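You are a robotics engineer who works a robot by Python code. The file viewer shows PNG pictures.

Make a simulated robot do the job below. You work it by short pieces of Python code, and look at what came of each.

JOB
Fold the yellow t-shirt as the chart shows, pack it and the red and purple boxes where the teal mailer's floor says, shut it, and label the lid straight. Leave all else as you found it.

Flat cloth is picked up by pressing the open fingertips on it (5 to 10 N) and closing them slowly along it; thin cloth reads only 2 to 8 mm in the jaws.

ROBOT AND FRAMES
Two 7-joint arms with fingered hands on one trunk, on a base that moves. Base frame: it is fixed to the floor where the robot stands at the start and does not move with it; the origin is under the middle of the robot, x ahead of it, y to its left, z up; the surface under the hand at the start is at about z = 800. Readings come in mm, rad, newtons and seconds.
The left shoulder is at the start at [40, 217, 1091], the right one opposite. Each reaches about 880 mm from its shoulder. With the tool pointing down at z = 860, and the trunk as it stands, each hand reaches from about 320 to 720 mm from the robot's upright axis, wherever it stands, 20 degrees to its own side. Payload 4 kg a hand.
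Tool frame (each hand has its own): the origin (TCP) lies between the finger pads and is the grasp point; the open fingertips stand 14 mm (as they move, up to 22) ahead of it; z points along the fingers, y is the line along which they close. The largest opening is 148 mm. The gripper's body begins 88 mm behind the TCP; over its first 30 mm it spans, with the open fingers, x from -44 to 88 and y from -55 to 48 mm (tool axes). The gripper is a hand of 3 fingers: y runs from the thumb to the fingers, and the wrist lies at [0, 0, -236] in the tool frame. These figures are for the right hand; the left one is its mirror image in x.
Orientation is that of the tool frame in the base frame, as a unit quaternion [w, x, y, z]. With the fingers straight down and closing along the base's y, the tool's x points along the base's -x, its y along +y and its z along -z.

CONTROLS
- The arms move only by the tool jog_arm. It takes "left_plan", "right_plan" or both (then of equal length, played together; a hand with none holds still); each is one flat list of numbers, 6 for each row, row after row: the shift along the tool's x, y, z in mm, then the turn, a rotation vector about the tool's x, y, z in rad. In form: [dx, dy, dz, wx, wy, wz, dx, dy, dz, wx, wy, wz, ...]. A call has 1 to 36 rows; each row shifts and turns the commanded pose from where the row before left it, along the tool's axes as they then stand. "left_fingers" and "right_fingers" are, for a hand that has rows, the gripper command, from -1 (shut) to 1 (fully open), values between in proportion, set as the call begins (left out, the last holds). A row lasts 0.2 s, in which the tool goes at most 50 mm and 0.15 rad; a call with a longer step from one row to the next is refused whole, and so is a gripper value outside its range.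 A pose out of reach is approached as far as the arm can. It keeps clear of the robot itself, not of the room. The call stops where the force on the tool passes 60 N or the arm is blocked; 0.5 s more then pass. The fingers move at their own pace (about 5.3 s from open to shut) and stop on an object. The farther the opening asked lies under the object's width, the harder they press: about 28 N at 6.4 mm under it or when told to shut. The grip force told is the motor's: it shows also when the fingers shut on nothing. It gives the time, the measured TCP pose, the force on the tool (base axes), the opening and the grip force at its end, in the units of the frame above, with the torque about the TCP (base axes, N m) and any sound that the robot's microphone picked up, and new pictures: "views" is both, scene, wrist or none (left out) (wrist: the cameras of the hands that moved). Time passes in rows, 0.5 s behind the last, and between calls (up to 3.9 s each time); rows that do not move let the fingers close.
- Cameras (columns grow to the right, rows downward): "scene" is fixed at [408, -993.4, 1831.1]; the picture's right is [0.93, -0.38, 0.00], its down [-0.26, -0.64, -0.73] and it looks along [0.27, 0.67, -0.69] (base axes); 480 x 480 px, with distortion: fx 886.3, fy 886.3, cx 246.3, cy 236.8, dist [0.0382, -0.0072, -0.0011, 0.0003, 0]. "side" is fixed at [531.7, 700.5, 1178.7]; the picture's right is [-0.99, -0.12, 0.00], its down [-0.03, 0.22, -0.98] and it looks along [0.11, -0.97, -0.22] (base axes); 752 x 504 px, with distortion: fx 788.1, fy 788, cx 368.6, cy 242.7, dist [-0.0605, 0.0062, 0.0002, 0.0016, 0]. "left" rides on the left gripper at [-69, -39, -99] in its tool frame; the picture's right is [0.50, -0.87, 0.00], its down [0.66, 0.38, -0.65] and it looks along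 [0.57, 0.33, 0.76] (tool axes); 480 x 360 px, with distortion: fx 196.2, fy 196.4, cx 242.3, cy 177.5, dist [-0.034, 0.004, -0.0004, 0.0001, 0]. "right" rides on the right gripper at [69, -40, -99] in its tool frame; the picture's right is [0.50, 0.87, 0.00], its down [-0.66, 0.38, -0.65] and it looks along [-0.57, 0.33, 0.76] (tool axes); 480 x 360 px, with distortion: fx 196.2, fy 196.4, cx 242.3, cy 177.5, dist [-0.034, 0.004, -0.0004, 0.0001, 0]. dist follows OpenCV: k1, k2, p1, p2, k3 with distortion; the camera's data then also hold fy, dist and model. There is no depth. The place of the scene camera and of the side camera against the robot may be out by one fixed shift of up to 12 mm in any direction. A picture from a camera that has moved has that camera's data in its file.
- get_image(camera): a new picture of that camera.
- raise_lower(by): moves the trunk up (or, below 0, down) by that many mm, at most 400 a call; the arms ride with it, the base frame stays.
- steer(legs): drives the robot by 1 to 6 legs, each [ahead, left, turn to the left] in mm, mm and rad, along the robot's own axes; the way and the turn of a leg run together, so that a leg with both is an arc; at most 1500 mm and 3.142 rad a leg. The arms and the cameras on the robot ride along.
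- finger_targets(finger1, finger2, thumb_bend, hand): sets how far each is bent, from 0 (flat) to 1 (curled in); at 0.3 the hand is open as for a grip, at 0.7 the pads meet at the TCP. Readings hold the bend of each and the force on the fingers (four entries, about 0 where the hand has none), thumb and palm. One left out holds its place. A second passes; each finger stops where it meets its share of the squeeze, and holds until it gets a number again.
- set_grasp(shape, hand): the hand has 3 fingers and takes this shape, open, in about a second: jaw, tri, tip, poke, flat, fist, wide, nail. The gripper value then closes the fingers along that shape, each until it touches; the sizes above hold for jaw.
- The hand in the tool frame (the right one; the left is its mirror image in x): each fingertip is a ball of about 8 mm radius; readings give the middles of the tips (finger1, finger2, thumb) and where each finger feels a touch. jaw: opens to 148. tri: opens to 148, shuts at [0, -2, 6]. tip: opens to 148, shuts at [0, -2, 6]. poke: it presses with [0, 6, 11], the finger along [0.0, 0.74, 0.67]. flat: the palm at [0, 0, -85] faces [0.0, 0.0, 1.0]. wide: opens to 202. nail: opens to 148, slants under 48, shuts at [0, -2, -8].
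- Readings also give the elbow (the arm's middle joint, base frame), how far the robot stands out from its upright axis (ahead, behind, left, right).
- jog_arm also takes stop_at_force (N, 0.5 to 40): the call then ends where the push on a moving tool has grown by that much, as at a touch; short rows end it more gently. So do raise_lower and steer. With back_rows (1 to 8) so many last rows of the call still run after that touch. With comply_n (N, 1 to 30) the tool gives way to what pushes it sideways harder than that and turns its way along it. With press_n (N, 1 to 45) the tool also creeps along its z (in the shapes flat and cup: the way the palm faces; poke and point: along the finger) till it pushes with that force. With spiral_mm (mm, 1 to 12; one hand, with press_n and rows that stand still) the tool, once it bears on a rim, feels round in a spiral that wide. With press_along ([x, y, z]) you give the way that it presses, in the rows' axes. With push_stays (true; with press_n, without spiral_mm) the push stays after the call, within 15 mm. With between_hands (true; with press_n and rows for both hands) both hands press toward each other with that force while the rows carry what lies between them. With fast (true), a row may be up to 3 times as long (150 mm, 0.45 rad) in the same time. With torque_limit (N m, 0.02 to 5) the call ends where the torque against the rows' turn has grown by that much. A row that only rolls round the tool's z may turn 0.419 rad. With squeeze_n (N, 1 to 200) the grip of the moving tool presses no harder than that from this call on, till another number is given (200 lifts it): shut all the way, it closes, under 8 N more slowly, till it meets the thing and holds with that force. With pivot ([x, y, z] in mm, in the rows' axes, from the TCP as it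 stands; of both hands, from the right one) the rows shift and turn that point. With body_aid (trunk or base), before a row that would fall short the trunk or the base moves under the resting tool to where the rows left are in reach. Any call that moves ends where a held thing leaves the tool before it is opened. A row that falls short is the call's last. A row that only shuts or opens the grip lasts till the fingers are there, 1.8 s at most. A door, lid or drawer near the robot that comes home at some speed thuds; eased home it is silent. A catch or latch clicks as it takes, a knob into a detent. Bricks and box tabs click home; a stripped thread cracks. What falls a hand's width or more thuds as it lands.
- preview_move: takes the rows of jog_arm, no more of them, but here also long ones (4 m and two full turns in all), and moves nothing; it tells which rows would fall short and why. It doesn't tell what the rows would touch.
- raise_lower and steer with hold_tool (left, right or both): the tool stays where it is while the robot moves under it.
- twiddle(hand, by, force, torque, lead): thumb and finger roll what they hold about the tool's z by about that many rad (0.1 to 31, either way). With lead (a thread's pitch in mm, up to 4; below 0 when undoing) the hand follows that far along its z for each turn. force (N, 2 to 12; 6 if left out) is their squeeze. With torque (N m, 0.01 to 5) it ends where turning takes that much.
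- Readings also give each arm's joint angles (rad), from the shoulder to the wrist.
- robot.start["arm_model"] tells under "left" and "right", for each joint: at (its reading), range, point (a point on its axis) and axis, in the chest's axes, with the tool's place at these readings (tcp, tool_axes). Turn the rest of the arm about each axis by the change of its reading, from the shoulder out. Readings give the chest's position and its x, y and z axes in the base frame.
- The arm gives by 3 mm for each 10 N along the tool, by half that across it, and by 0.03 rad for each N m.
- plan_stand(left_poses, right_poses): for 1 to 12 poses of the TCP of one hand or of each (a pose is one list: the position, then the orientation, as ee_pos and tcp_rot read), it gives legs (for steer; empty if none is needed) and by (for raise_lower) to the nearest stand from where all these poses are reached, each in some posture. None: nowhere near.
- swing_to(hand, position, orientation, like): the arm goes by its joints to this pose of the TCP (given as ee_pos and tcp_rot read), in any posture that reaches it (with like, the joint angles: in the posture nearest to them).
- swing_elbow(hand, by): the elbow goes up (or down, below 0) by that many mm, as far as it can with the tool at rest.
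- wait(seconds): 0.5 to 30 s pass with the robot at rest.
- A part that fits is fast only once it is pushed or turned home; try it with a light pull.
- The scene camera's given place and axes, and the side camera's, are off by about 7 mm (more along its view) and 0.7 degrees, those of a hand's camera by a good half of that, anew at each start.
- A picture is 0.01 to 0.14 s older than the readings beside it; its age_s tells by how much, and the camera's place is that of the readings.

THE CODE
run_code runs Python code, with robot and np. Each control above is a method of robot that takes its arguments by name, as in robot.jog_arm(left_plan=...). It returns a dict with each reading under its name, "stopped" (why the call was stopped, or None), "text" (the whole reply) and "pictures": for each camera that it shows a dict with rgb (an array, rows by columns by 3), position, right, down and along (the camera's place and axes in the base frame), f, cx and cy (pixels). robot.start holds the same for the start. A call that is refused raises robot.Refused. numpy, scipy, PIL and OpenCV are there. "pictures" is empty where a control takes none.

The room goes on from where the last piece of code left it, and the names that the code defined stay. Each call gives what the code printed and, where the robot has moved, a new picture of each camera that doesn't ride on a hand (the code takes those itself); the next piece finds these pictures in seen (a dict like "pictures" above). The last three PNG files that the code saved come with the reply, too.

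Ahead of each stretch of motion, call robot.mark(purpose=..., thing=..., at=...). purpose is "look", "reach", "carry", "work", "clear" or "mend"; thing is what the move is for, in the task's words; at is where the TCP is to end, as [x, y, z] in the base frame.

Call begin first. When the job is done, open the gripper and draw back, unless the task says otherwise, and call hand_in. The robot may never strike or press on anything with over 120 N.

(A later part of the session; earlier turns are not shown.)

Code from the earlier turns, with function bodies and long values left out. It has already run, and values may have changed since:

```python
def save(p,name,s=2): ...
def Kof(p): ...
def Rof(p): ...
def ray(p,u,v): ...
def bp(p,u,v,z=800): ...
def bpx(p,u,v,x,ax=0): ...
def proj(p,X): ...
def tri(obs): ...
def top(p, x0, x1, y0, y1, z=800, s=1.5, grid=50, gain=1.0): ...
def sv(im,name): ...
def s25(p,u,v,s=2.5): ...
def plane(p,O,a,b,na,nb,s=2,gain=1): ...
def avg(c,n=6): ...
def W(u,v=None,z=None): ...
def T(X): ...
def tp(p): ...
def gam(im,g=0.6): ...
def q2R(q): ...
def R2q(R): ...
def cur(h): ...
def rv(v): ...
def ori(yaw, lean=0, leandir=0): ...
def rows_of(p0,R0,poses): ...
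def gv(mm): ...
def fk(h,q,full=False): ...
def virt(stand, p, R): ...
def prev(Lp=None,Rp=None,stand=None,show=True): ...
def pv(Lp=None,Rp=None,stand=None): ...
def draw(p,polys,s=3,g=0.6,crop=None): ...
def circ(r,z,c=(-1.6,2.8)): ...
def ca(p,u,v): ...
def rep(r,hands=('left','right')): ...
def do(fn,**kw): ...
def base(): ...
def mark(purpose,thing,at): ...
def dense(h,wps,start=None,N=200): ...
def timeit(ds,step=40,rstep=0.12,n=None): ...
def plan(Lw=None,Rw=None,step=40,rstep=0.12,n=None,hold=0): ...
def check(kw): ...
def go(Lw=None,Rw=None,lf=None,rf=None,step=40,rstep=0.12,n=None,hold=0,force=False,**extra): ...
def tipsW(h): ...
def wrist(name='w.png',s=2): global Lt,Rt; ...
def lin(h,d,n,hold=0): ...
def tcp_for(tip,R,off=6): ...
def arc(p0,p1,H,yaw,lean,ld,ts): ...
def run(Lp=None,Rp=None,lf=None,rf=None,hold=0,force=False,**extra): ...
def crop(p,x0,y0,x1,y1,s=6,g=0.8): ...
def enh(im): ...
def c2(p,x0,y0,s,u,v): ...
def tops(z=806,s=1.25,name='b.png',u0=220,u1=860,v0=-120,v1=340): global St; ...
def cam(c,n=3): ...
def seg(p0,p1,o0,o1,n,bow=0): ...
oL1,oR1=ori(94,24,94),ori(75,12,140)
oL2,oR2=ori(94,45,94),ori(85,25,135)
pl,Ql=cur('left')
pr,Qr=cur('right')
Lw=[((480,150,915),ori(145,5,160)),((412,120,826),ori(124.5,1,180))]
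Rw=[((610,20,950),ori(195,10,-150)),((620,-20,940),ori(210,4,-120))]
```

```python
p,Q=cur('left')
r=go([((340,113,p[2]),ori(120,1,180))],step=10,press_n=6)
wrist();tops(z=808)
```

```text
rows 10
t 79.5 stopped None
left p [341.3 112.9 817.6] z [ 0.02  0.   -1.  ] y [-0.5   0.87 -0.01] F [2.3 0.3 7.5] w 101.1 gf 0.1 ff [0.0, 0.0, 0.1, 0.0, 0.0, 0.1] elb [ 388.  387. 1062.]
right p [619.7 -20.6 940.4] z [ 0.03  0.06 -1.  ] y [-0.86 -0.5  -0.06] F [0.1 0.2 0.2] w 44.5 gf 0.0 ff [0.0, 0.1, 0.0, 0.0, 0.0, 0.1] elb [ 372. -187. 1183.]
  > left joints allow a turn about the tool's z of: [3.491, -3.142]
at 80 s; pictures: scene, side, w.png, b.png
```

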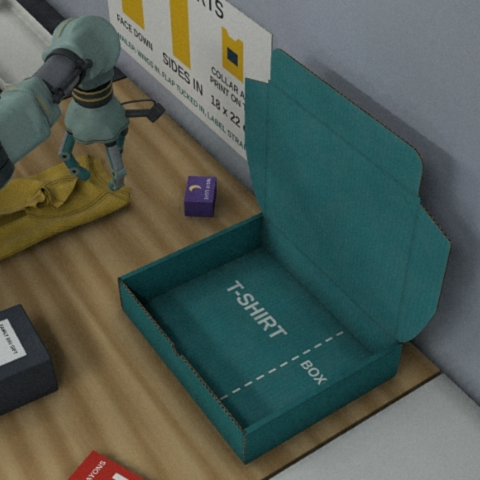

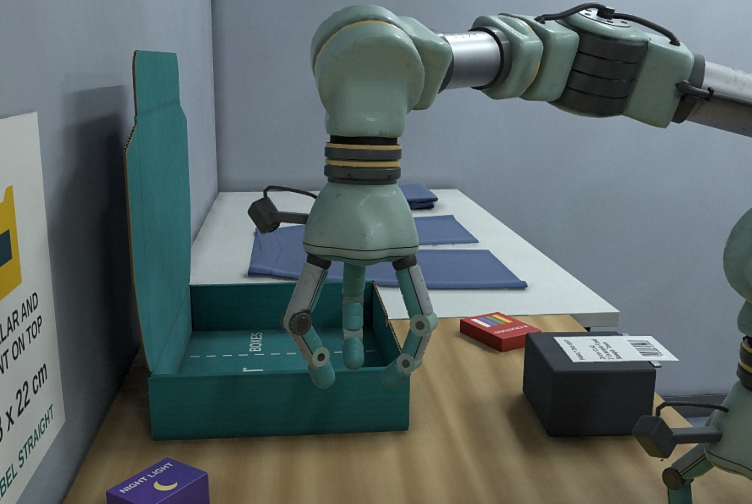

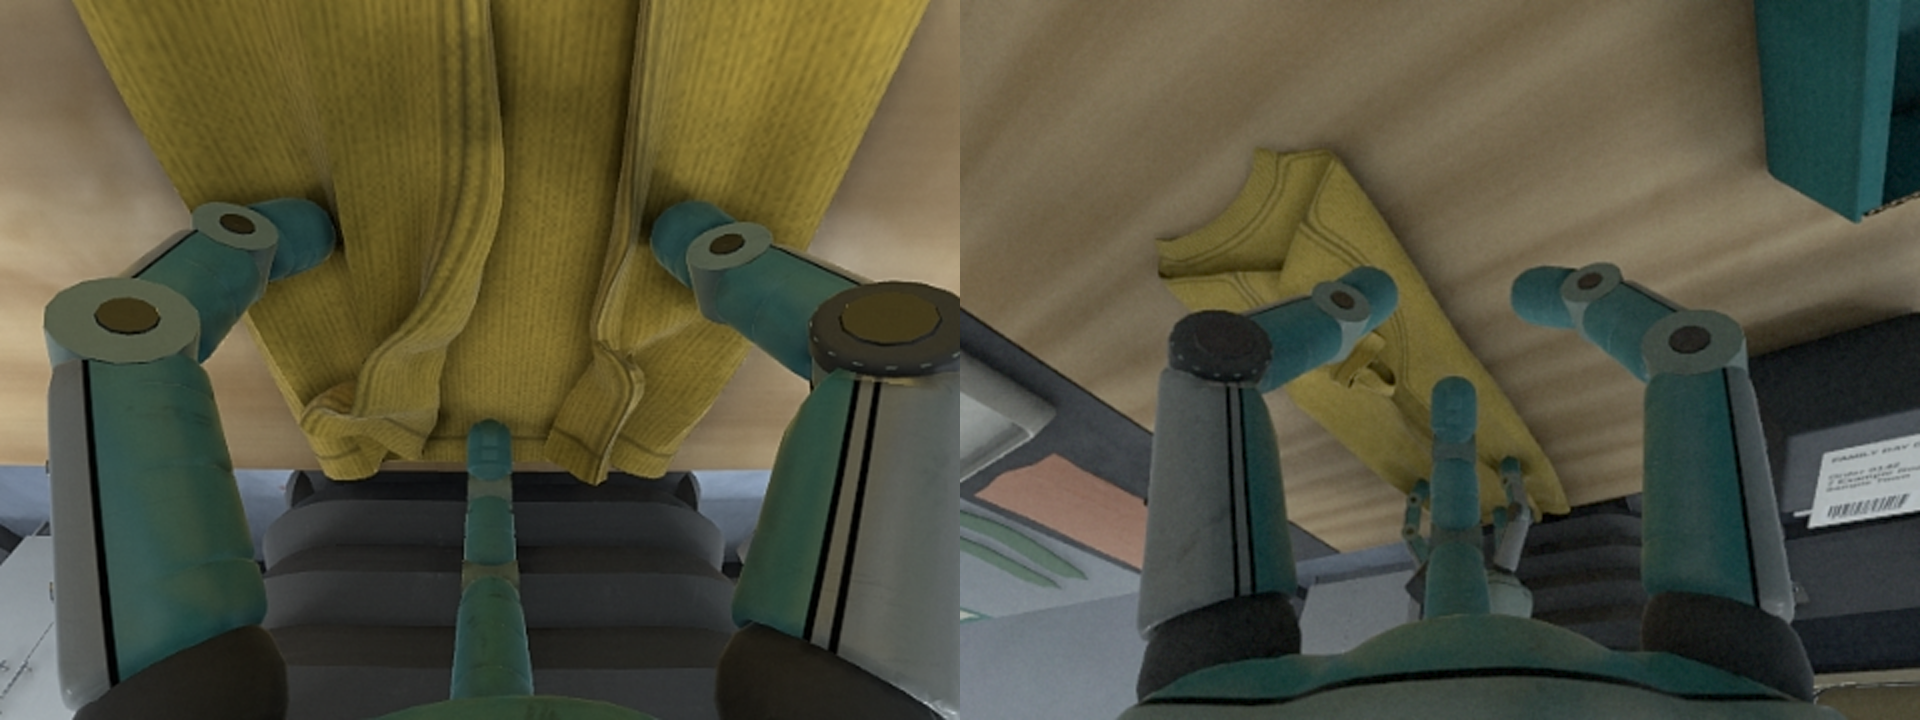

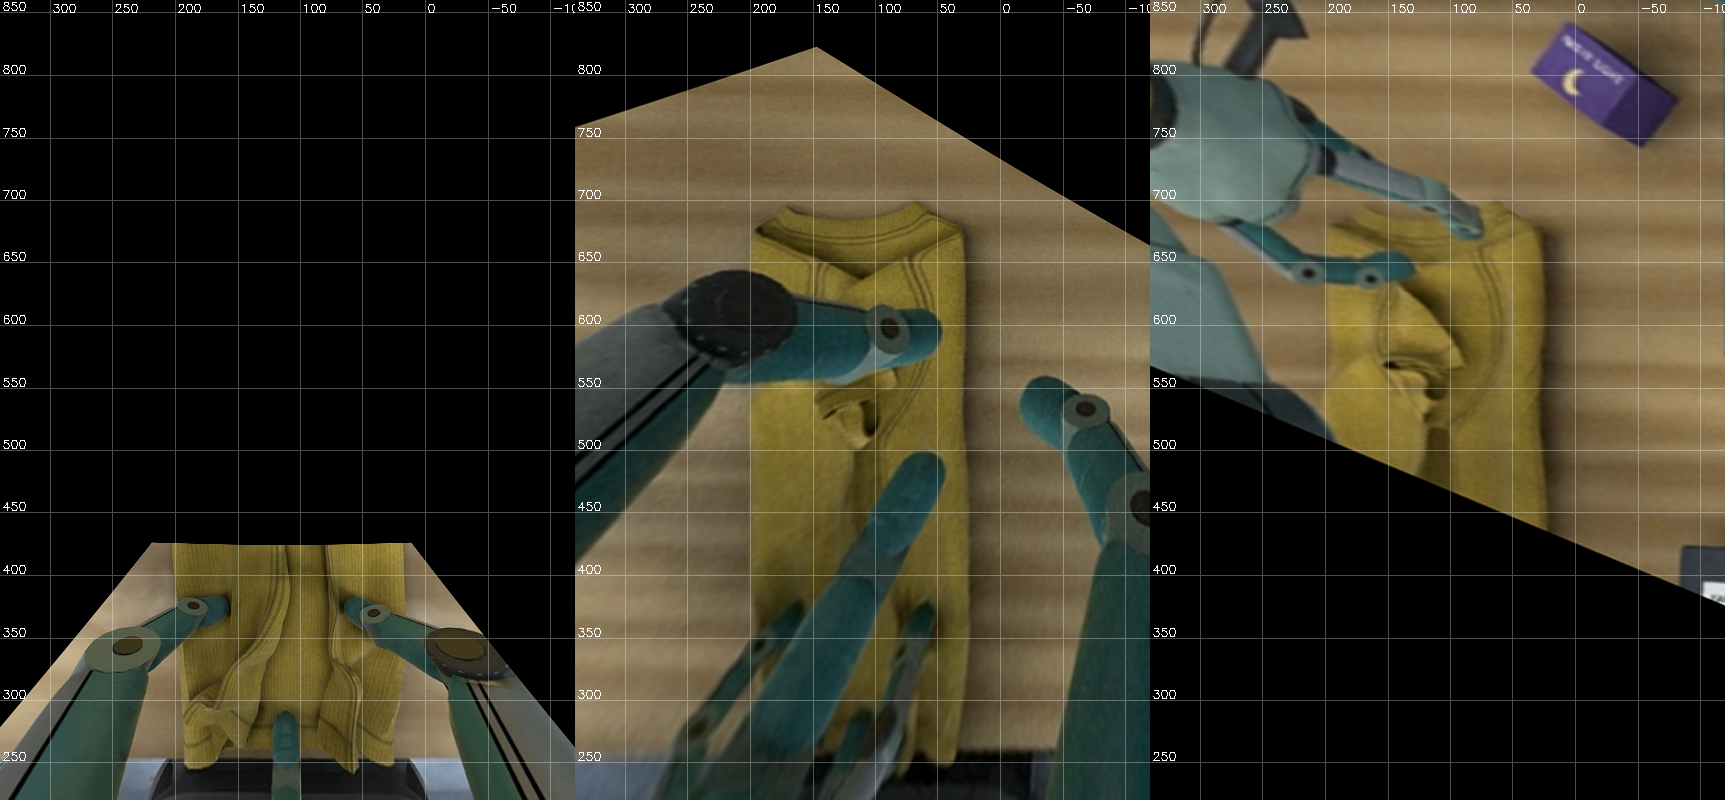

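```python
mark('reach','yellow t-shirt',(643,200,818))
oL,oR=ori(150),ori(210)
r=run([(cur('left')[0]+[0,0,d],cur('left')[1]) for d in (10,25)])
Lw=[((480,190,905),ori(138)),((630,202,875),oL),((643,200,845),oL)]
Rw=[((628,0,915),oR),((640,22,875),oR),((643,26,845),oR)]
r=go(Lw,Rw,lf=38,rf=38,hold=1)
print(tipsW('left').round(),tipsW('right').round())
wrist();tops(z=808,s=2,u0=480,u1=760,v0=-20,v1=250)
```

```text
t 81.1 stopped None
left p [340.3 113.3 839.8] z [ 0.02 -0.   -1.  ] y [-0.5   0.87 -0.01] F [-0.1  0.1 -0.3] w 100.3 gf 0.1 ff [0.1, 0.0, 0.0, 0.0, 0.0, 0.1] elb [ 388.  387. 1078.]
right p [619.7 -20.6 940.4] z [ 0.03  0.06 -1.  ] y [-0.86 -0.5  -0.06] F [0.  0.1 0.4] w 44.5 gf 0.0 ff [0.0, 0.0, 0.0, 0.1, 0.0, 0.1] elb [ 372. -187. 1183.]
  > left joints allow a turn about the tool's z of: [3.491, -3.316]
rows 13
t 84.9 stopped None
left p [643.6 200.5 843.8] z [-0.   -0.01 -1.  ] y [-0.86  0.5  -0.  ] F [-0.2  0.5 -0.2] w 38.6 gf 0.2 ff [0.0, 0.0, 0.1, 0.1, 0.0, 0.0] elb [ 394.  337. 1096.]
right p [643.7  26.8 844.7] z [ 0. -0. -1.] y [-0.87 -0.5  -0.  ] F [ 0.3 -0.4  0. ] w 38.2 gf 0.1 ff [0.0, 0.0, 0.0, 0.0, 0.0, 0.1] elb [ 392. -104. 1116.]
  > left joints allow a turn about the tool's z of: [2.443, -3.665]
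  > right joints allow a turn about the tool's z of: [3.491, -2.443]
[[643. 228. 838.]
 [621. 187. 838.]
 [666. 187. 838.]] [[645.   0. 838.]
 [621.  40. 839.]
 [668.  41. 839.]]
at 85 s; pictures: scene, side, w.png, b.png
```

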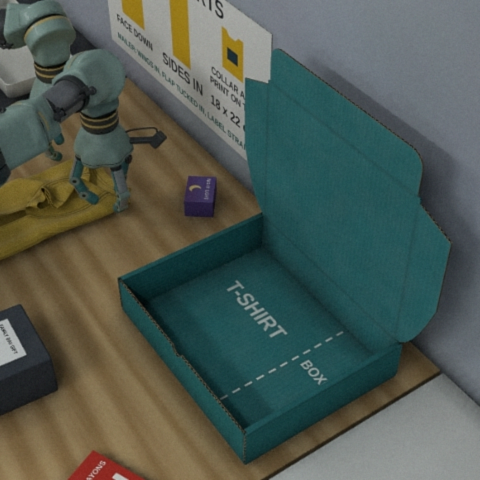

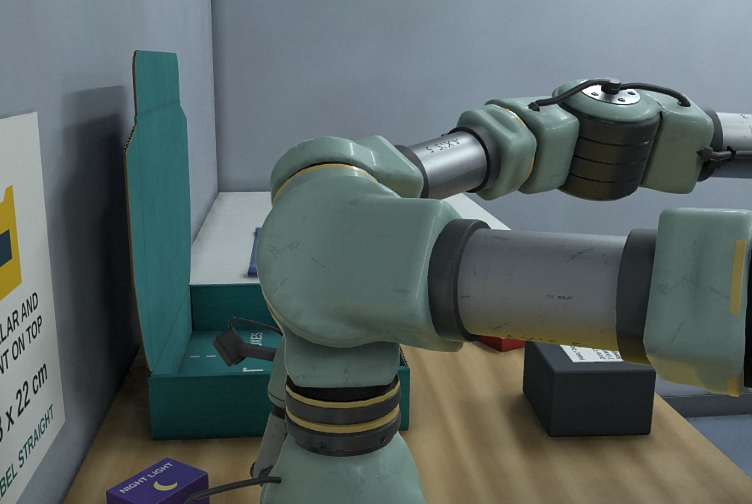

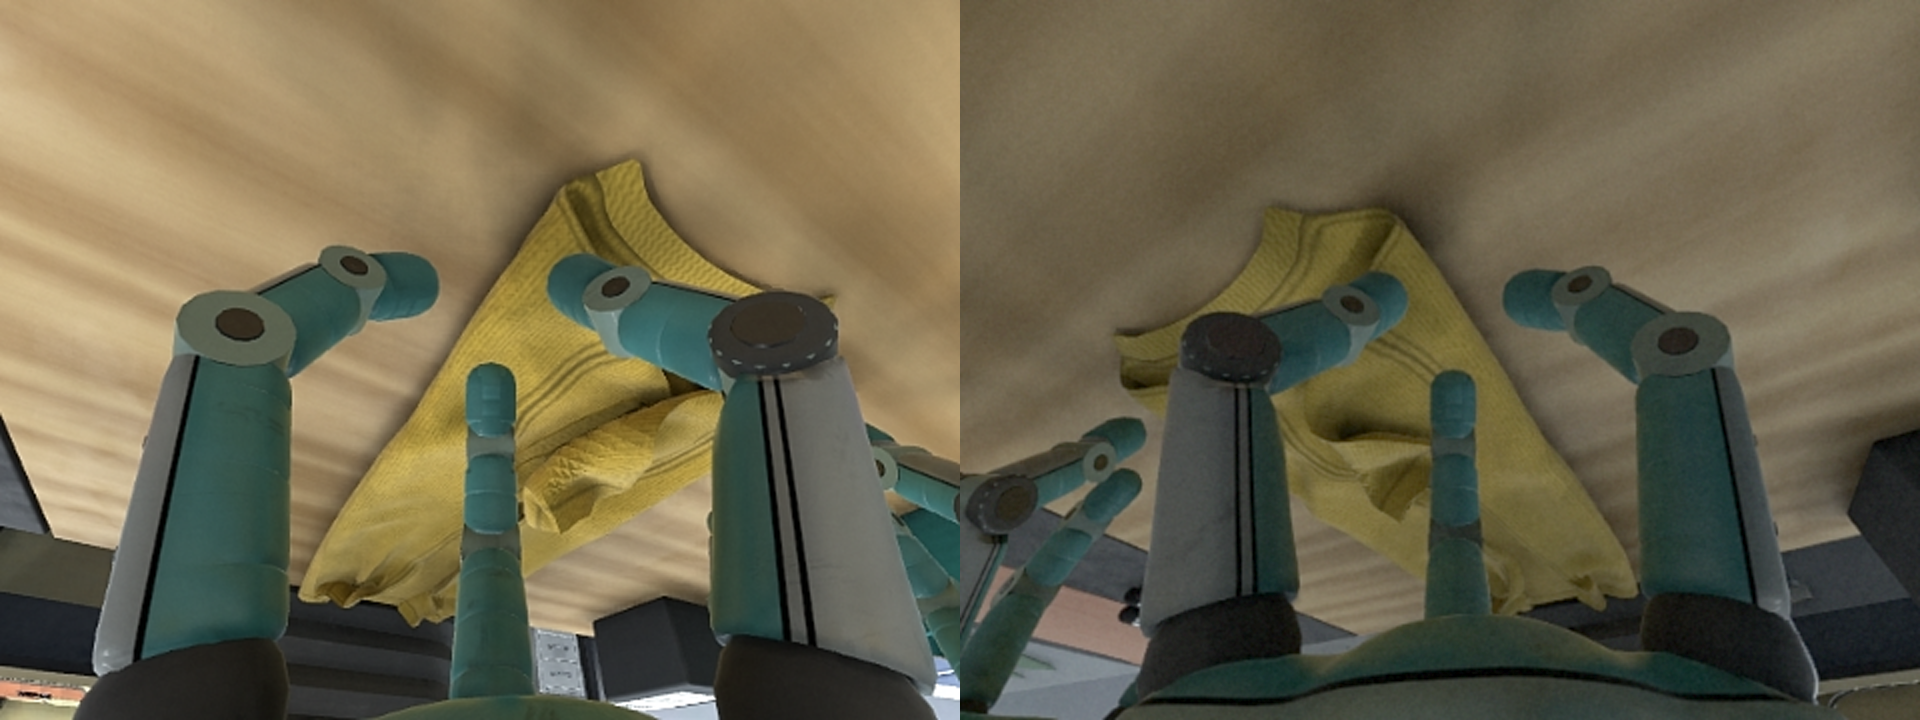

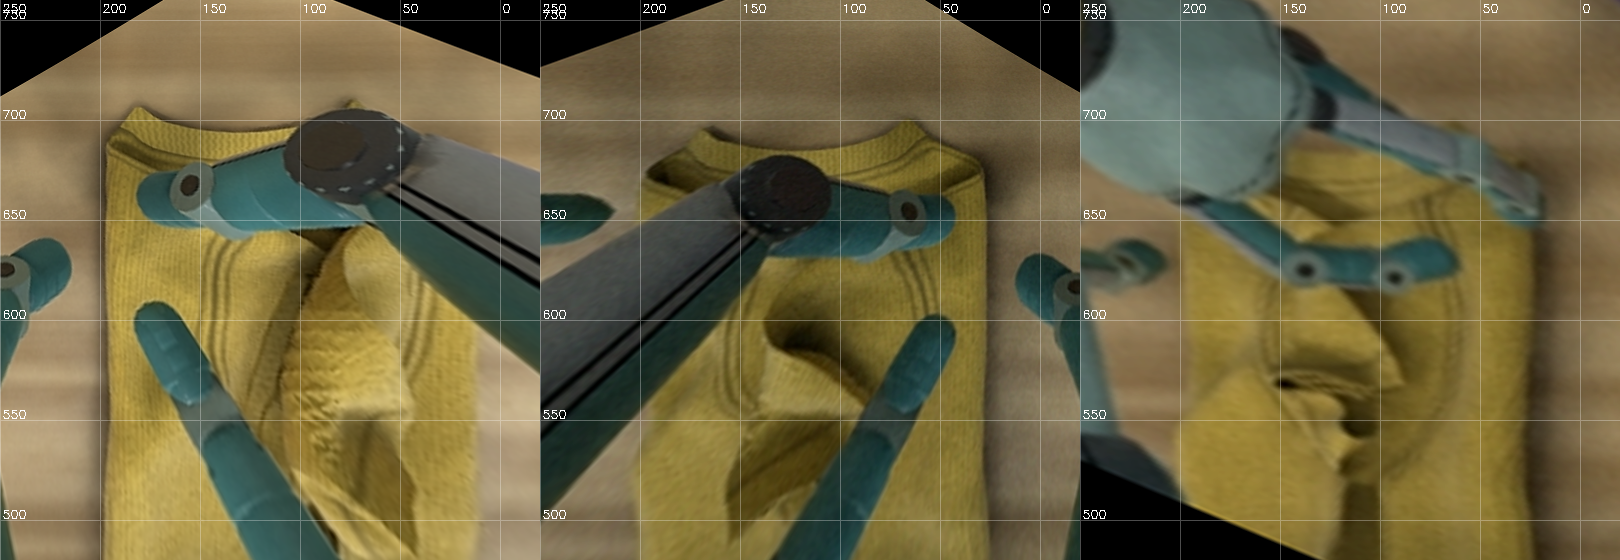

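```python
r=go([((644,196,823),oL)],[((643,28,823),oR)],n=3)
r=do('jog_arm',left_plan=[0.]*6*6,right_plan=[0.]*6*6,press_n=7)
mark('work','yellow t-shirt',(632,190,818))
r=do('jog_arm',left_plan=lin('left',(-11,-6,0),2,6),right_plan=lin('right',(-11,6,0),2,6),left_fingers=-1,right_fingers=-1,press_n=7)
wrist();tops(z=808,s=2,u0=480,u1=760,v0=-20,v1=250)
```

```text
rows 3
t 86.0 stopped None
left p [643.9 195.9 823.4] z [-0.  0. -1.] y [-0.86  0.5   0.  ] F [-0.2  0.6  0. ] w 38.6 gf 0.0 ff [0.0, 0.0, 0.0, 0.1, 0.1, 0.1] elb [ 393.  330. 1084.]
right p [643.   27.6 823.7] z [ 0. -0. -1.] y [-0.87 -0.5  -0.  ] F [-0.2 -0.1  0. ] w 38.2 gf 0.0 ff [0.0, 0.1, 0.0, 0.0, 0.1, 0.1] elb [ 393. -103. 1103.]
  > left joints allow a turn about the tool's z of: [2.443, -3.665]
  > right joints allow a turn about the tool's z of: [3.491, -2.443]
t 87.9 stopped None
left p [644.1 195.7 818. ] z [ 0. -0. -1.] y [-0.86  0.5  -0.  ] F [0.4 0.4 8. ] w 37.9 gf 0.0 ff [0.0, 0.1, 0.1, 0.1, 0.0, 0.1] elb [ 394.  328. 1079.]
right p [642.2  27.9 817.3] z [ 0.  0. -1.] y [-0.87 -0.5  -0.  ] F [-0.  -0.2  8. ] w 37.3 gf 0.1 ff [0.0, 0.0, 0.1, 0.0, 0.0, 0.0] elb [ 392. -102. 1098.]
  > left_mean force: [-0.09, 0.11, 4.32]
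  > right_mean force: [0.14, 0.2, 4.24]
  > left joints allow a turn about the tool's z of: [2.443, -3.665]
  > right joints allow a turn about the tool's z of: [3.491, -2.443]
t 90.2 stopped None
left p [632.6 189.3 817.5] z [ 0. -0. -1.] y [-0.86  0.5  -0.  ] F [ 0.7 -0.8  5.5] w 6.6 gf 28.0 ff [0.0, 0.1, 0.0, 0.0, 0.0, 0.0] elb [ 393.  341. 1080.]
right p [631.8  33.9 817. ] z [ 0.  0. -1.] y [-0.87 -0.5  -0.  ] F [1.6 0.6 6.2] w 1.4 gf 28.0 ff [0.0, 0.1, 0.0, 0.0, 0.1, 0.0] elb [ 393. -113. 1103.]
  > left_mean force: [0.46, -0.04, 7.22]
  > right_mean force: [0.67, 0.67, 6.75]
  > left joints allow a turn about the tool's z of: [2.618, -3.665]
  > right joints allow a turn about the tool's z of: [3.491, -2.618]
at 92 s; pictures: scene, side, w.png, b.png
```

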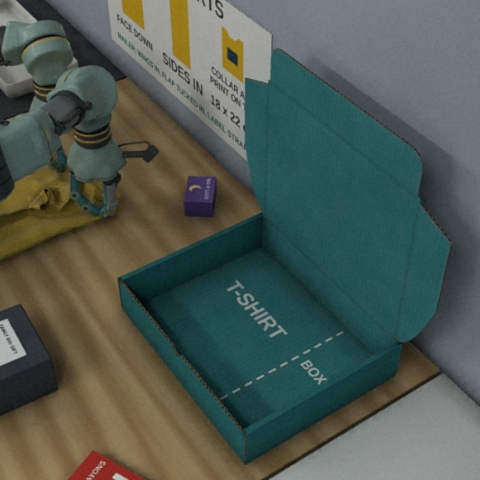

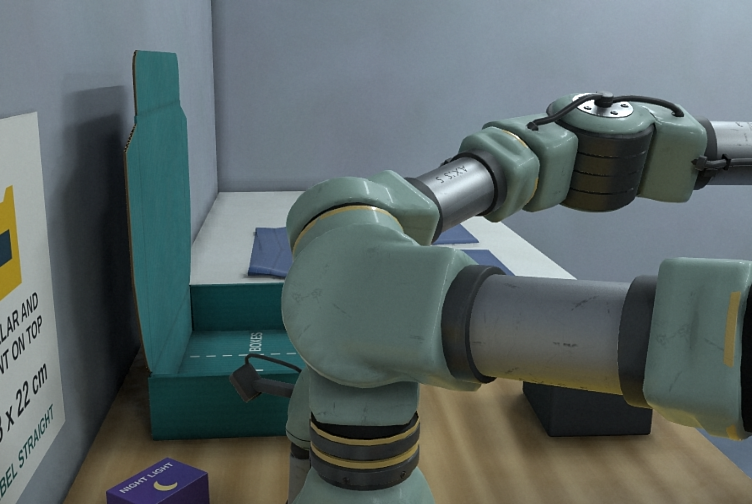

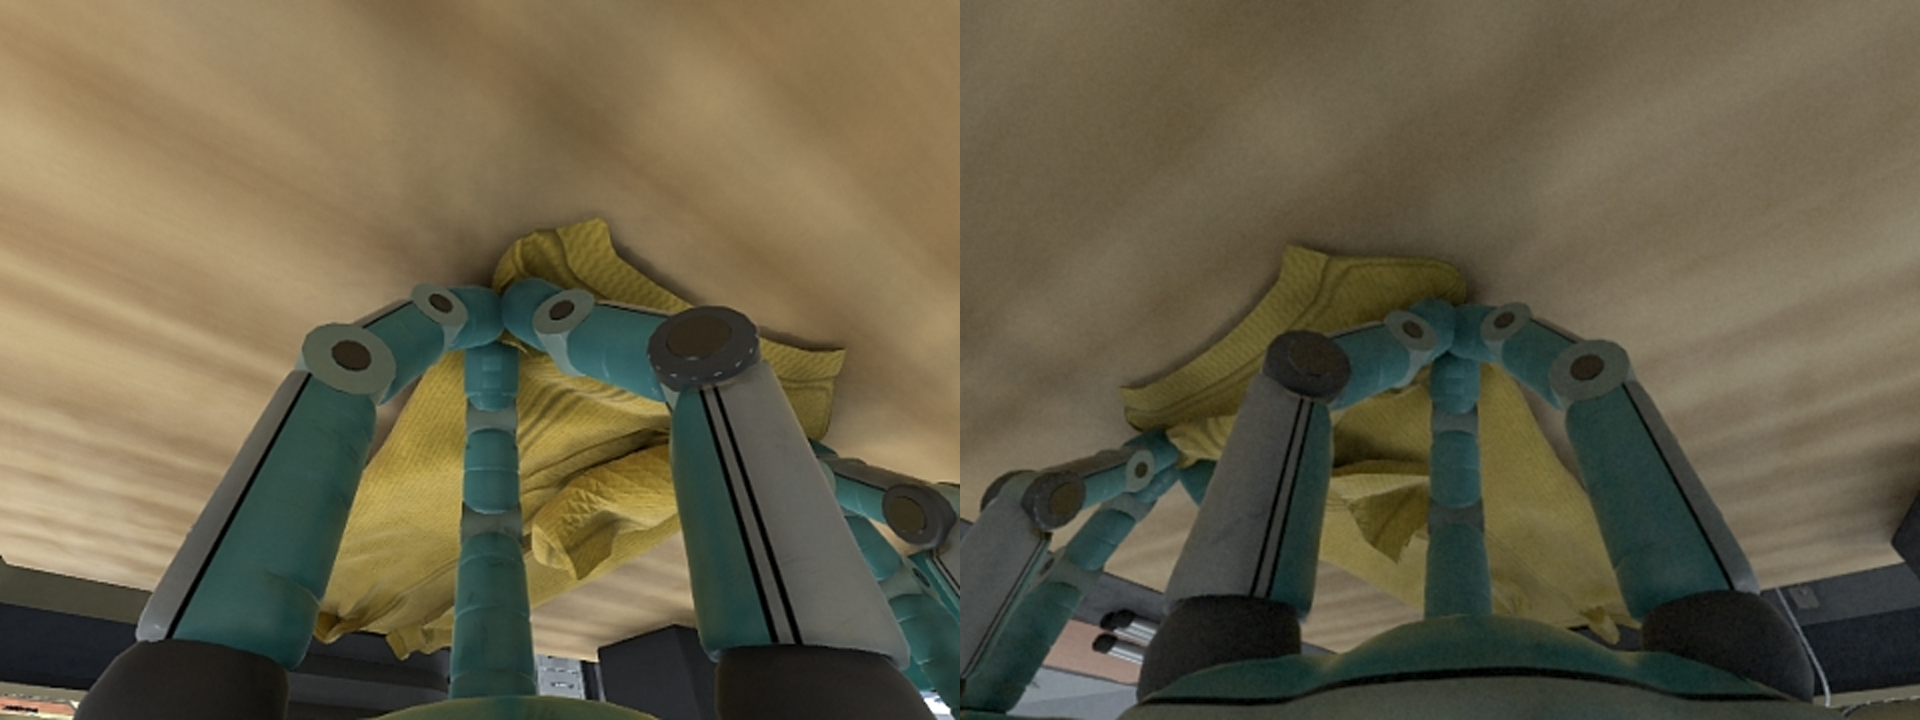

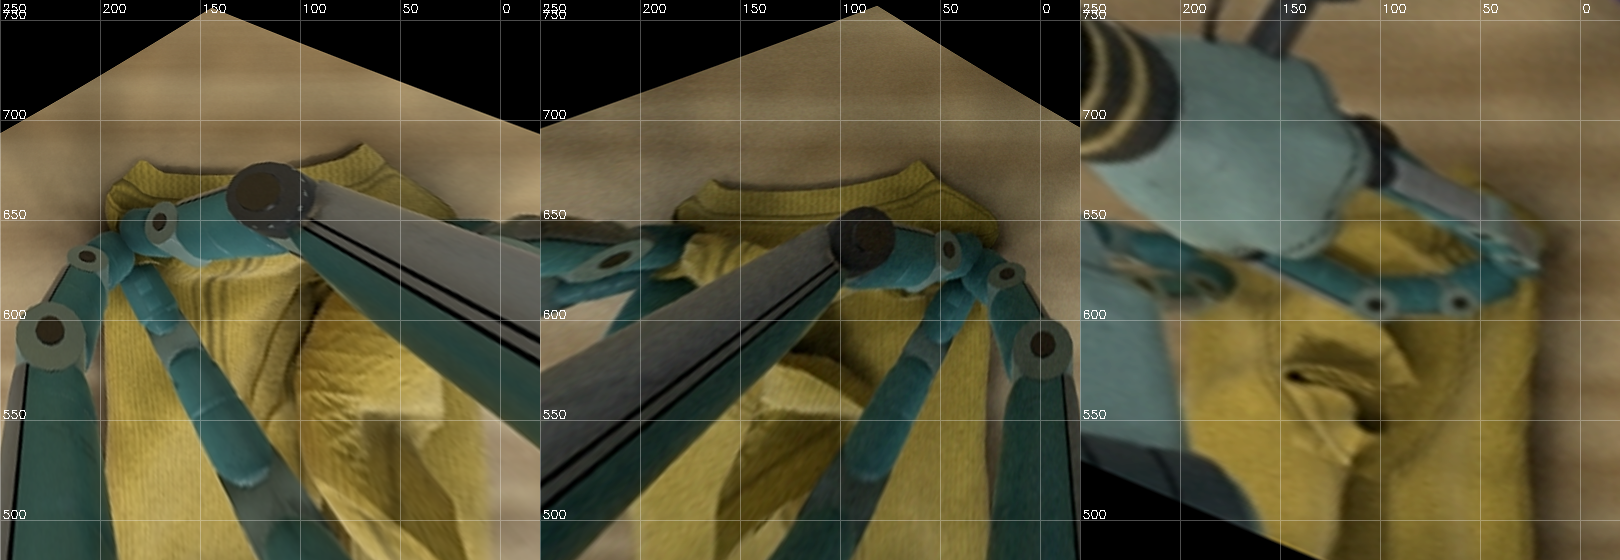

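```python
def both(fl,fr): return fl,fr
oL1,oR1=ori(150,10,165),ori(210,10,-165)
for ln in (15,22,28):
    oL2,oR2=ori(150,ln,160),ori(210,ln,-160)
    print(ln);pv(seg((632,189,811),(484,189,950),oL,oL1,3)+seg((484,189,950),(345,189,832),oL1,oL2,3),seg((632,34,811),(484,34,950),oR,oR1,3)+seg((484,34,950),(345,34,832),oR1,oR2,3))
mark('work','yellow t-shirt',(350,189,838))
r=run(seg((632,189,811),(484,190,952),oL,oL1,10,10),seg((632,34,811),(484,32,952),oR,oR1,10,10),hold=1)
wrist();tops(z=808)
```

```text
15
['every row is in reach']
22
['left hand would fall short: row 6 (row 6: joint 4 at its end (1 is at the shoulder); short by 14.0 mm and 0.017 rad; the last pose is in reach with the trunk moved by 50.0 mm; with body_aid the robot looks for a place from which the rows are in reach)', 'right hand would fall short: row 6 (row 6: joint 4 at its end (1 is at the shoulder); short by 11.0 mm and 0.017 rad; the last pose is in reach with the trunk moved by 50.0 mm; with body_aid the robot looks for a place from which the rows are in reach)']
28
['left hand would fall short: row 6 (row 6: joint 4 at its end (1 is at the shoulder); short by 34.0 mm and 0.052 rad; the last pose is in reach with the trunk moved by 100.0 mm; with body_aid the robot looks for a place from which the rows are in reach)', 'right hand would fall short: row 6 (row 6: joint 4 at its end (1 is at the shoulder); short by 32.0 mm and 0.052 rad; the last pose is in reach with the trunk moved by 100.0 mm; with body_aid the robot looks for a place from which the rows are in reach)']
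t 95.4 stopped None
left p [483.3 189.5 955.2] z [ 0.17 -0.04 -0.99] y [-0.85  0.49 -0.16] F [-0.2  0.1  0.3] w 6.6 gf 27.5 ff [0.0, 0.0, 0.1, 0.0, 0.0, 0.0] elb [ 358.  465. 1164.]
right p [483.2  31.7 955.3] z [ 0.16  0.04 -0.99] y [-0.85 -0.5  -0.16] F [ 0.  -0.3  0.4] w 1.3 gf 27.4 ff [0.0, 0.1, 0.1, 0.0, 0.0, 0.0] elb [ 345. -240. 1216.]
  > left joints allow a turn about the tool's z of: [3.316, -3.142]
  > right joints allow a turn about the tool's z of: [3.142, -3.316]
at 95 s; pictures: scene, side, w.png, b.png
```

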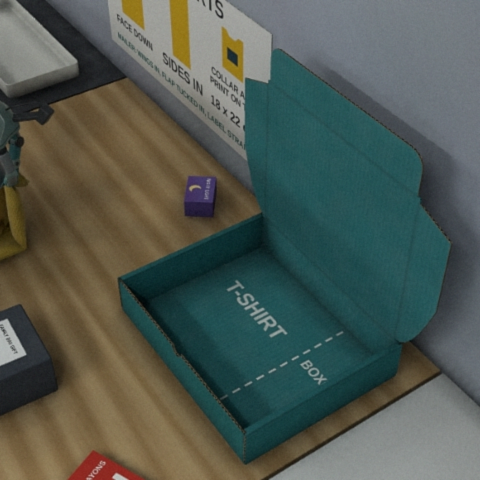

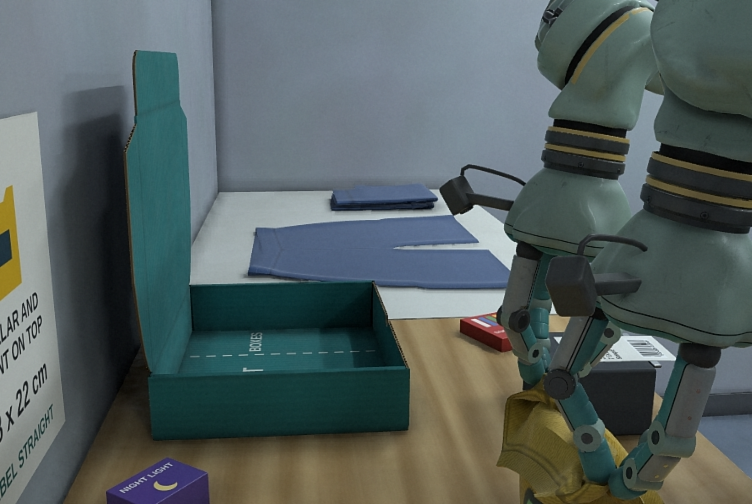

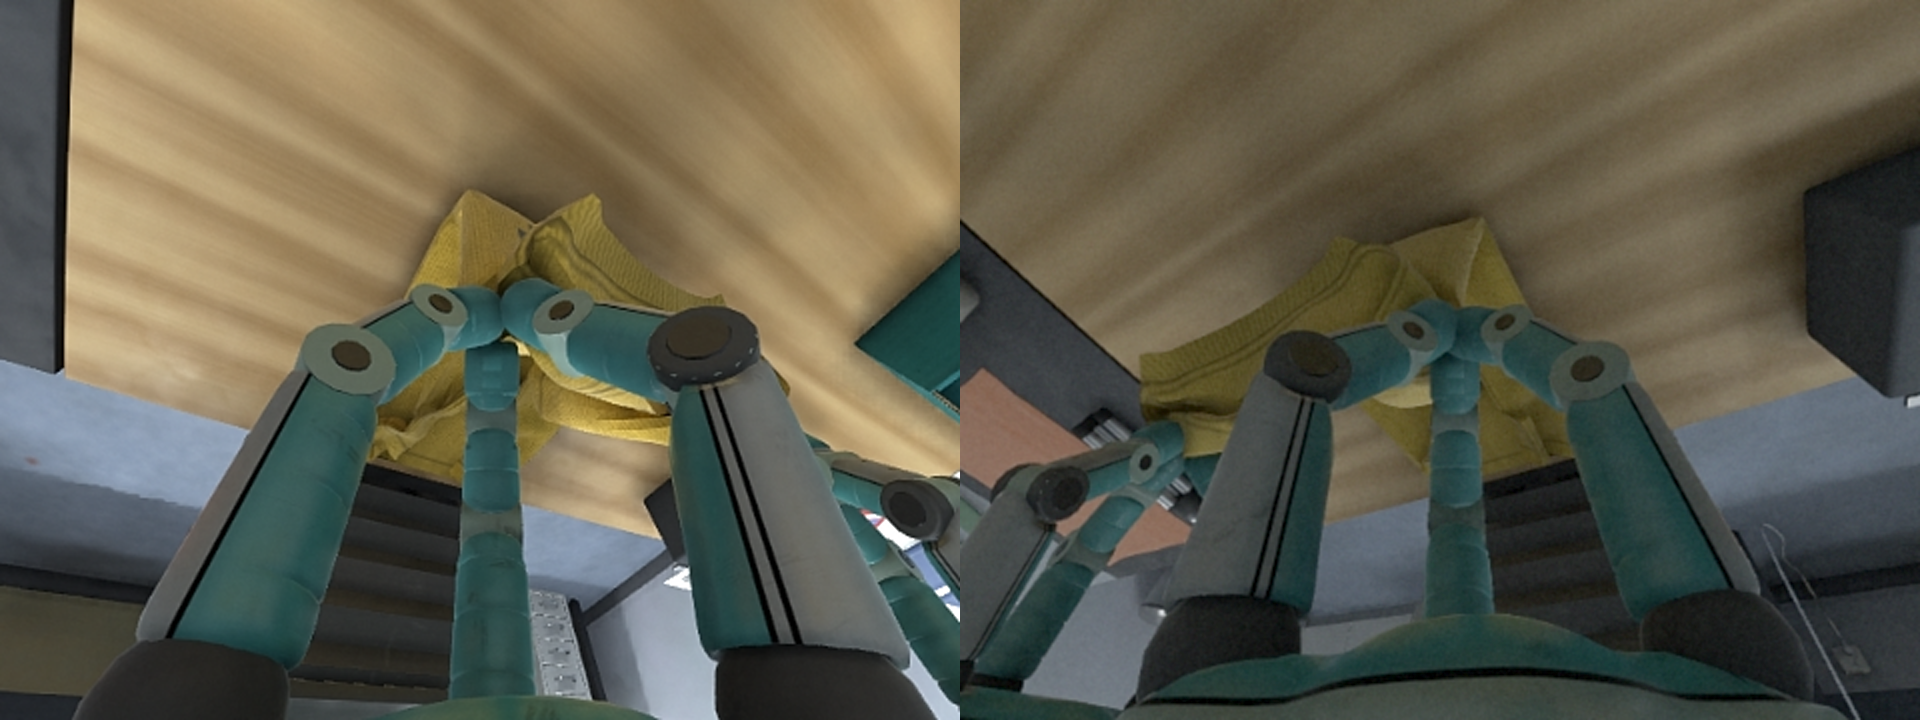

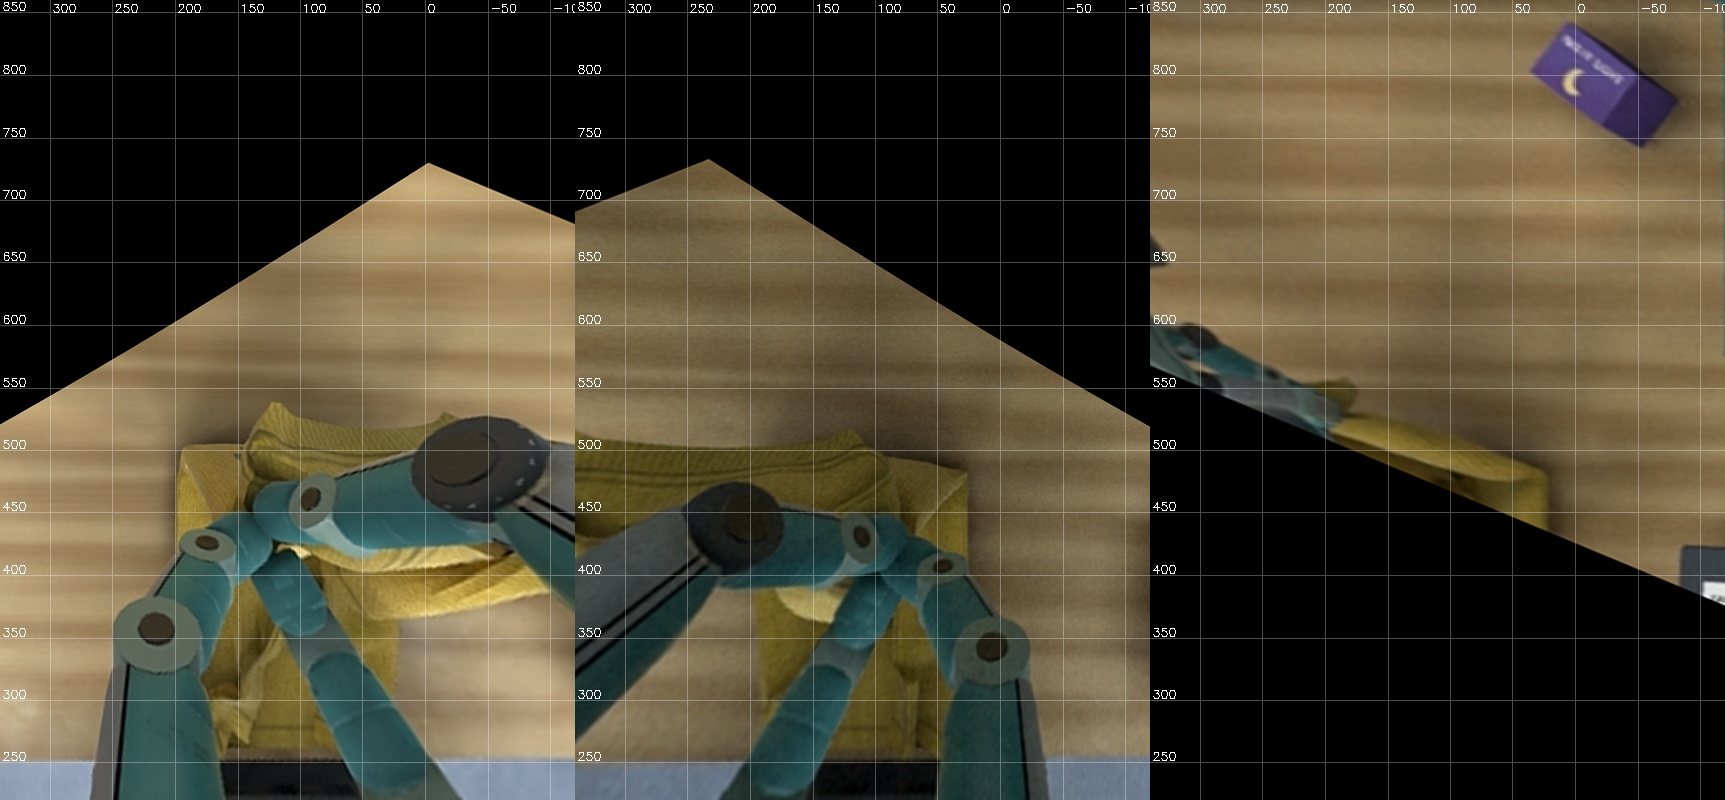

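```python
oL2,oR2=ori(150,16,160),ori(210,16,-160)
r=run(seg((484,190,952),(360,191,836),oL1,oL2,10,-6),seg((484,32,952),(360,31,836),oR1,oR2,10,-6),hold=1)
wrist();tops(z=815,s=1.8,u0=220,u1=600,v0=-40,v1=260)
```

```text
t 98.0 stopped None
left p [358.1 190.8 842.1] z [ 0.25 -0.1  -0.96] y [-0.83  0.49 -0.27] F [-0.4  0.5  0.1] w 6.6 gf 28.2 ff [0.0, 0.0, 0.1, 0.0, 0.0, 0.0] elb [ 357.  485. 1075.]
right p [358.7  30.6 840.8] z [ 0.26  0.1  -0.96] y [-0.83 -0.49 -0.27] F [ 0.1 -0.4  1.4] w 1.3 gf 27.9 ff [0.0, 0.0, 0.0, 0.1, 0.0, 0.0] elb [ 358. -254. 1142.]
  > left joints allow a turn about the tool's z of: [4.712, -2.618]
  > right joints allow a turn about the tool's z of: [2.618, -4.712]
at 100 s; pictures: scene, side, w.png, b.png
```

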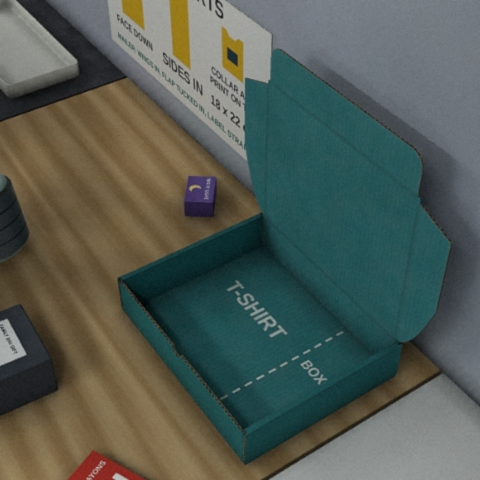

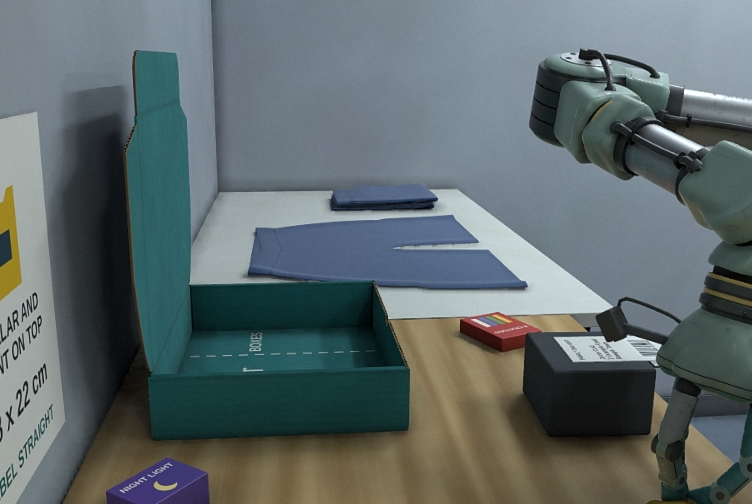

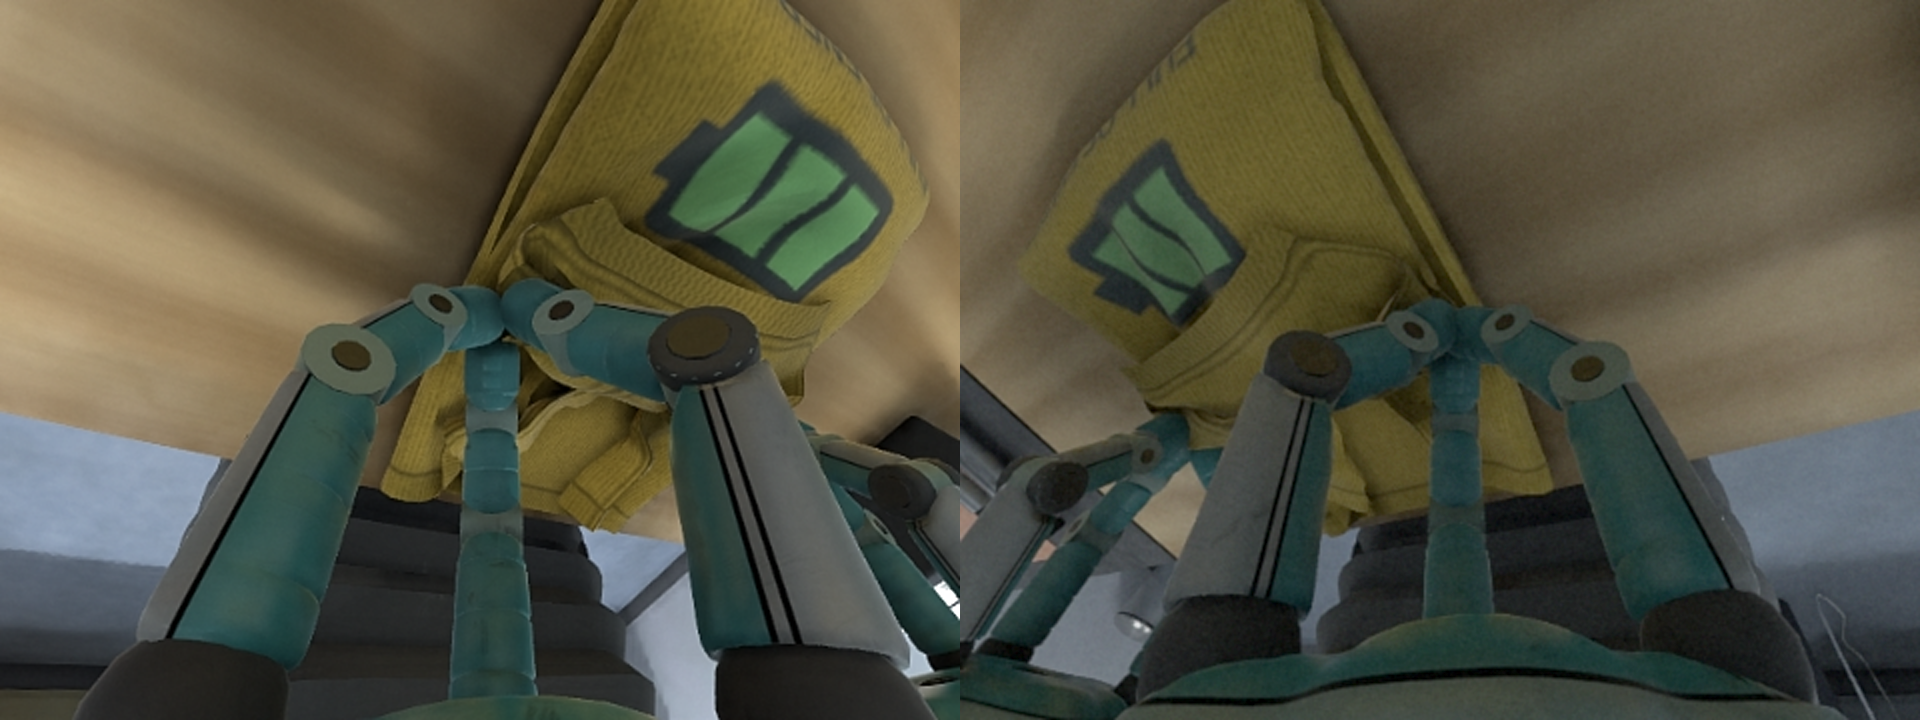

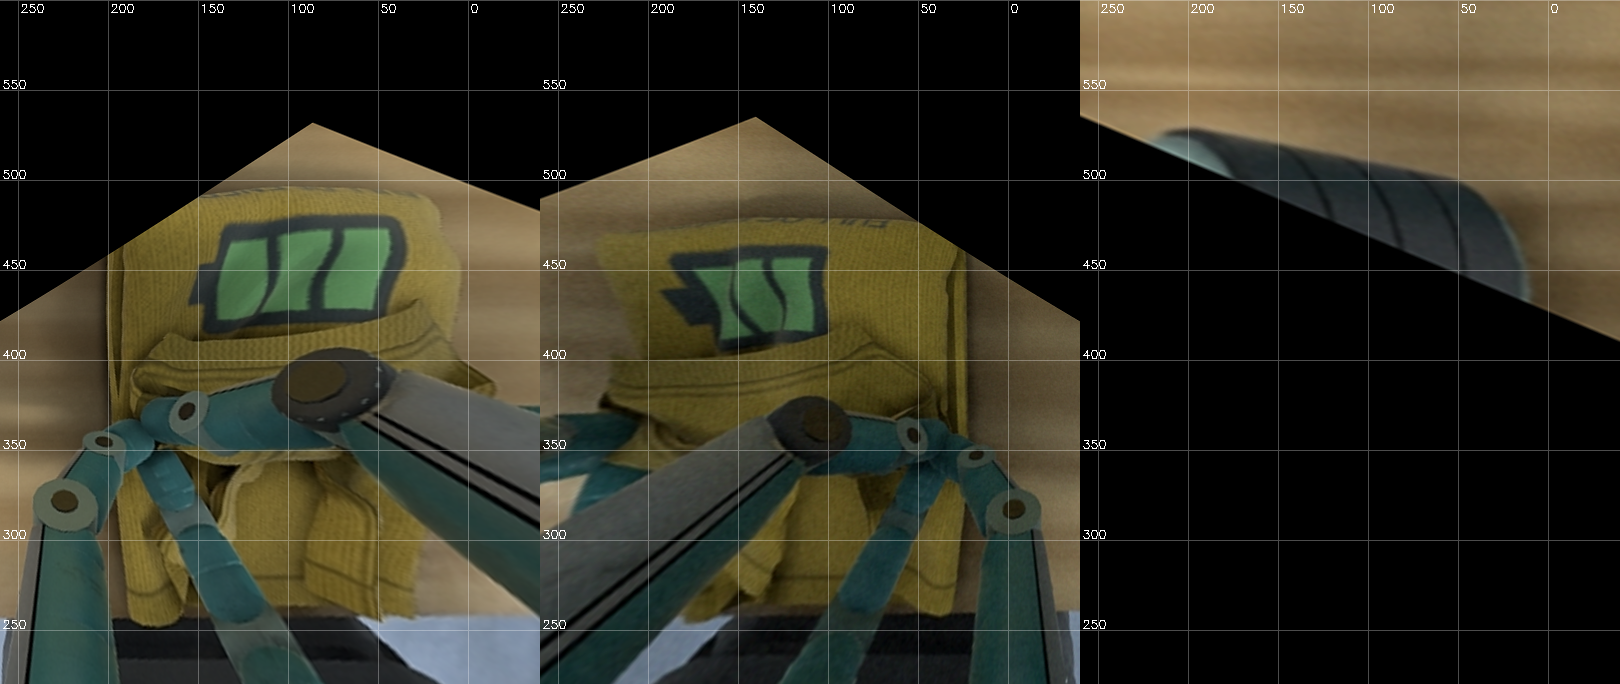

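```python
oL3,oR3=ori(150,13,160),ori(210,13,-160)
r=run(seg((360,191,836),(338,191,832),oL2,oL3,3),seg((360,31,836),(338,31,832),oR2,oR3,3))
mark('clear','yellow t-shirt',(400,215,930))
pl,Ql=cur('left');pr,Qr=cur('right')
r=run([(pl+[-1.5*i,2*i,1.5*i],Ql) for i in range(1,5)],[(pr+[-1.5*i,-2*i,1.5*i],Qr) for i in range(1,5)],lf=40,rf=40)
r=go([((335,215,880),ori(150,8,150)),((400,215,925),oL)],[((335,7,880),ori(210,8,-150)),((400,7,925),oR)],step=30,hold=1)
wrist();tops(z=815,s=1.8,u0=220,u1=600,v0=-40,v1=260)
```

```text
t 105.9 stopped None
left p [336.7 191.6 837.6] z [ 0.22 -0.08 -0.97] y [-0.84  0.49 -0.23] F [0.1 0.6 0.4] w 6.6 gf 27.3 ff [0.0, 0.0, 0.0, 0.0, 0.0, 0.0] elb [ 360.  478. 1072.]
right p [336.9  30.3 838.2] z [ 0.21  0.07 -0.97] y [-0.85 -0.49 -0.22] F [ 0.6 -0.2  1. ] w 1.3 gf 28.5 ff [0.0, 0.0, 0.0, 0.1, 0.0, 0.0] elb [ 362. -246. 1140.]
  > left joints allow a turn about the tool's z of: [4.712, -2.618]
  > right joints allow a turn about the tool's z of: [2.618, -4.712]
t 107.3 stopped None
left p [330.9 200.2 843.8] z [ 0.22 -0.08 -0.97] y [-0.84  0.49 -0.23] F [-0.2  0.6  0. ] w 41.0 gf 0.1 ff [0.0, 0.1, 0.1, 0.1, 0.1, 0.0] elb [ 357.  485. 1078.]
right p [331.1  22.9 844. ] z [ 0.21  0.07 -0.97] y [-0.84 -0.49 -0.22] F [ 0.2 -0.4  0.6] w 40.3 gf 0.0 ff [0.1, 0.0, 0.0, 0.0, 0.1, 0.0] elb [ 358. -252. 1147.]
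  > left joints allow a turn about the tool's z of: [4.712, -2.618]
  > right joints allow a turn about the tool's z of: [2.618, -4.712]
rows 8
t 109.7 stopped None
left p [400.6 214.5 925. ] z [-0.  0. -1.] y [-0.86  0.5   0.  ] F [-0.2 -0.2  0.1] w 41.1 gf 0.0 ff [0.1, 0.1, 0.0, 0.0, 0.0, 0.1] elb [ 351.  490. 1143.]
right p [399.5   6.4 925.2] z [-0. -0. -1.] y [-0.87 -0.5   0.  ] F [ 0.1 -0.2 -0.6] w 40.3 gf 0.0 ff [0.0, 0.1, 0.1, 0.0, 0.0, 0.0] elb [ 338. -264. 1202.]
  > left joints allow a turn about the tool's z of: [3.316, -3.142]
  > right joints allow a turn about the tool's z of: [3.142, -3.316]
at 110 s; pictures: scene, side, w.png, b.png
```

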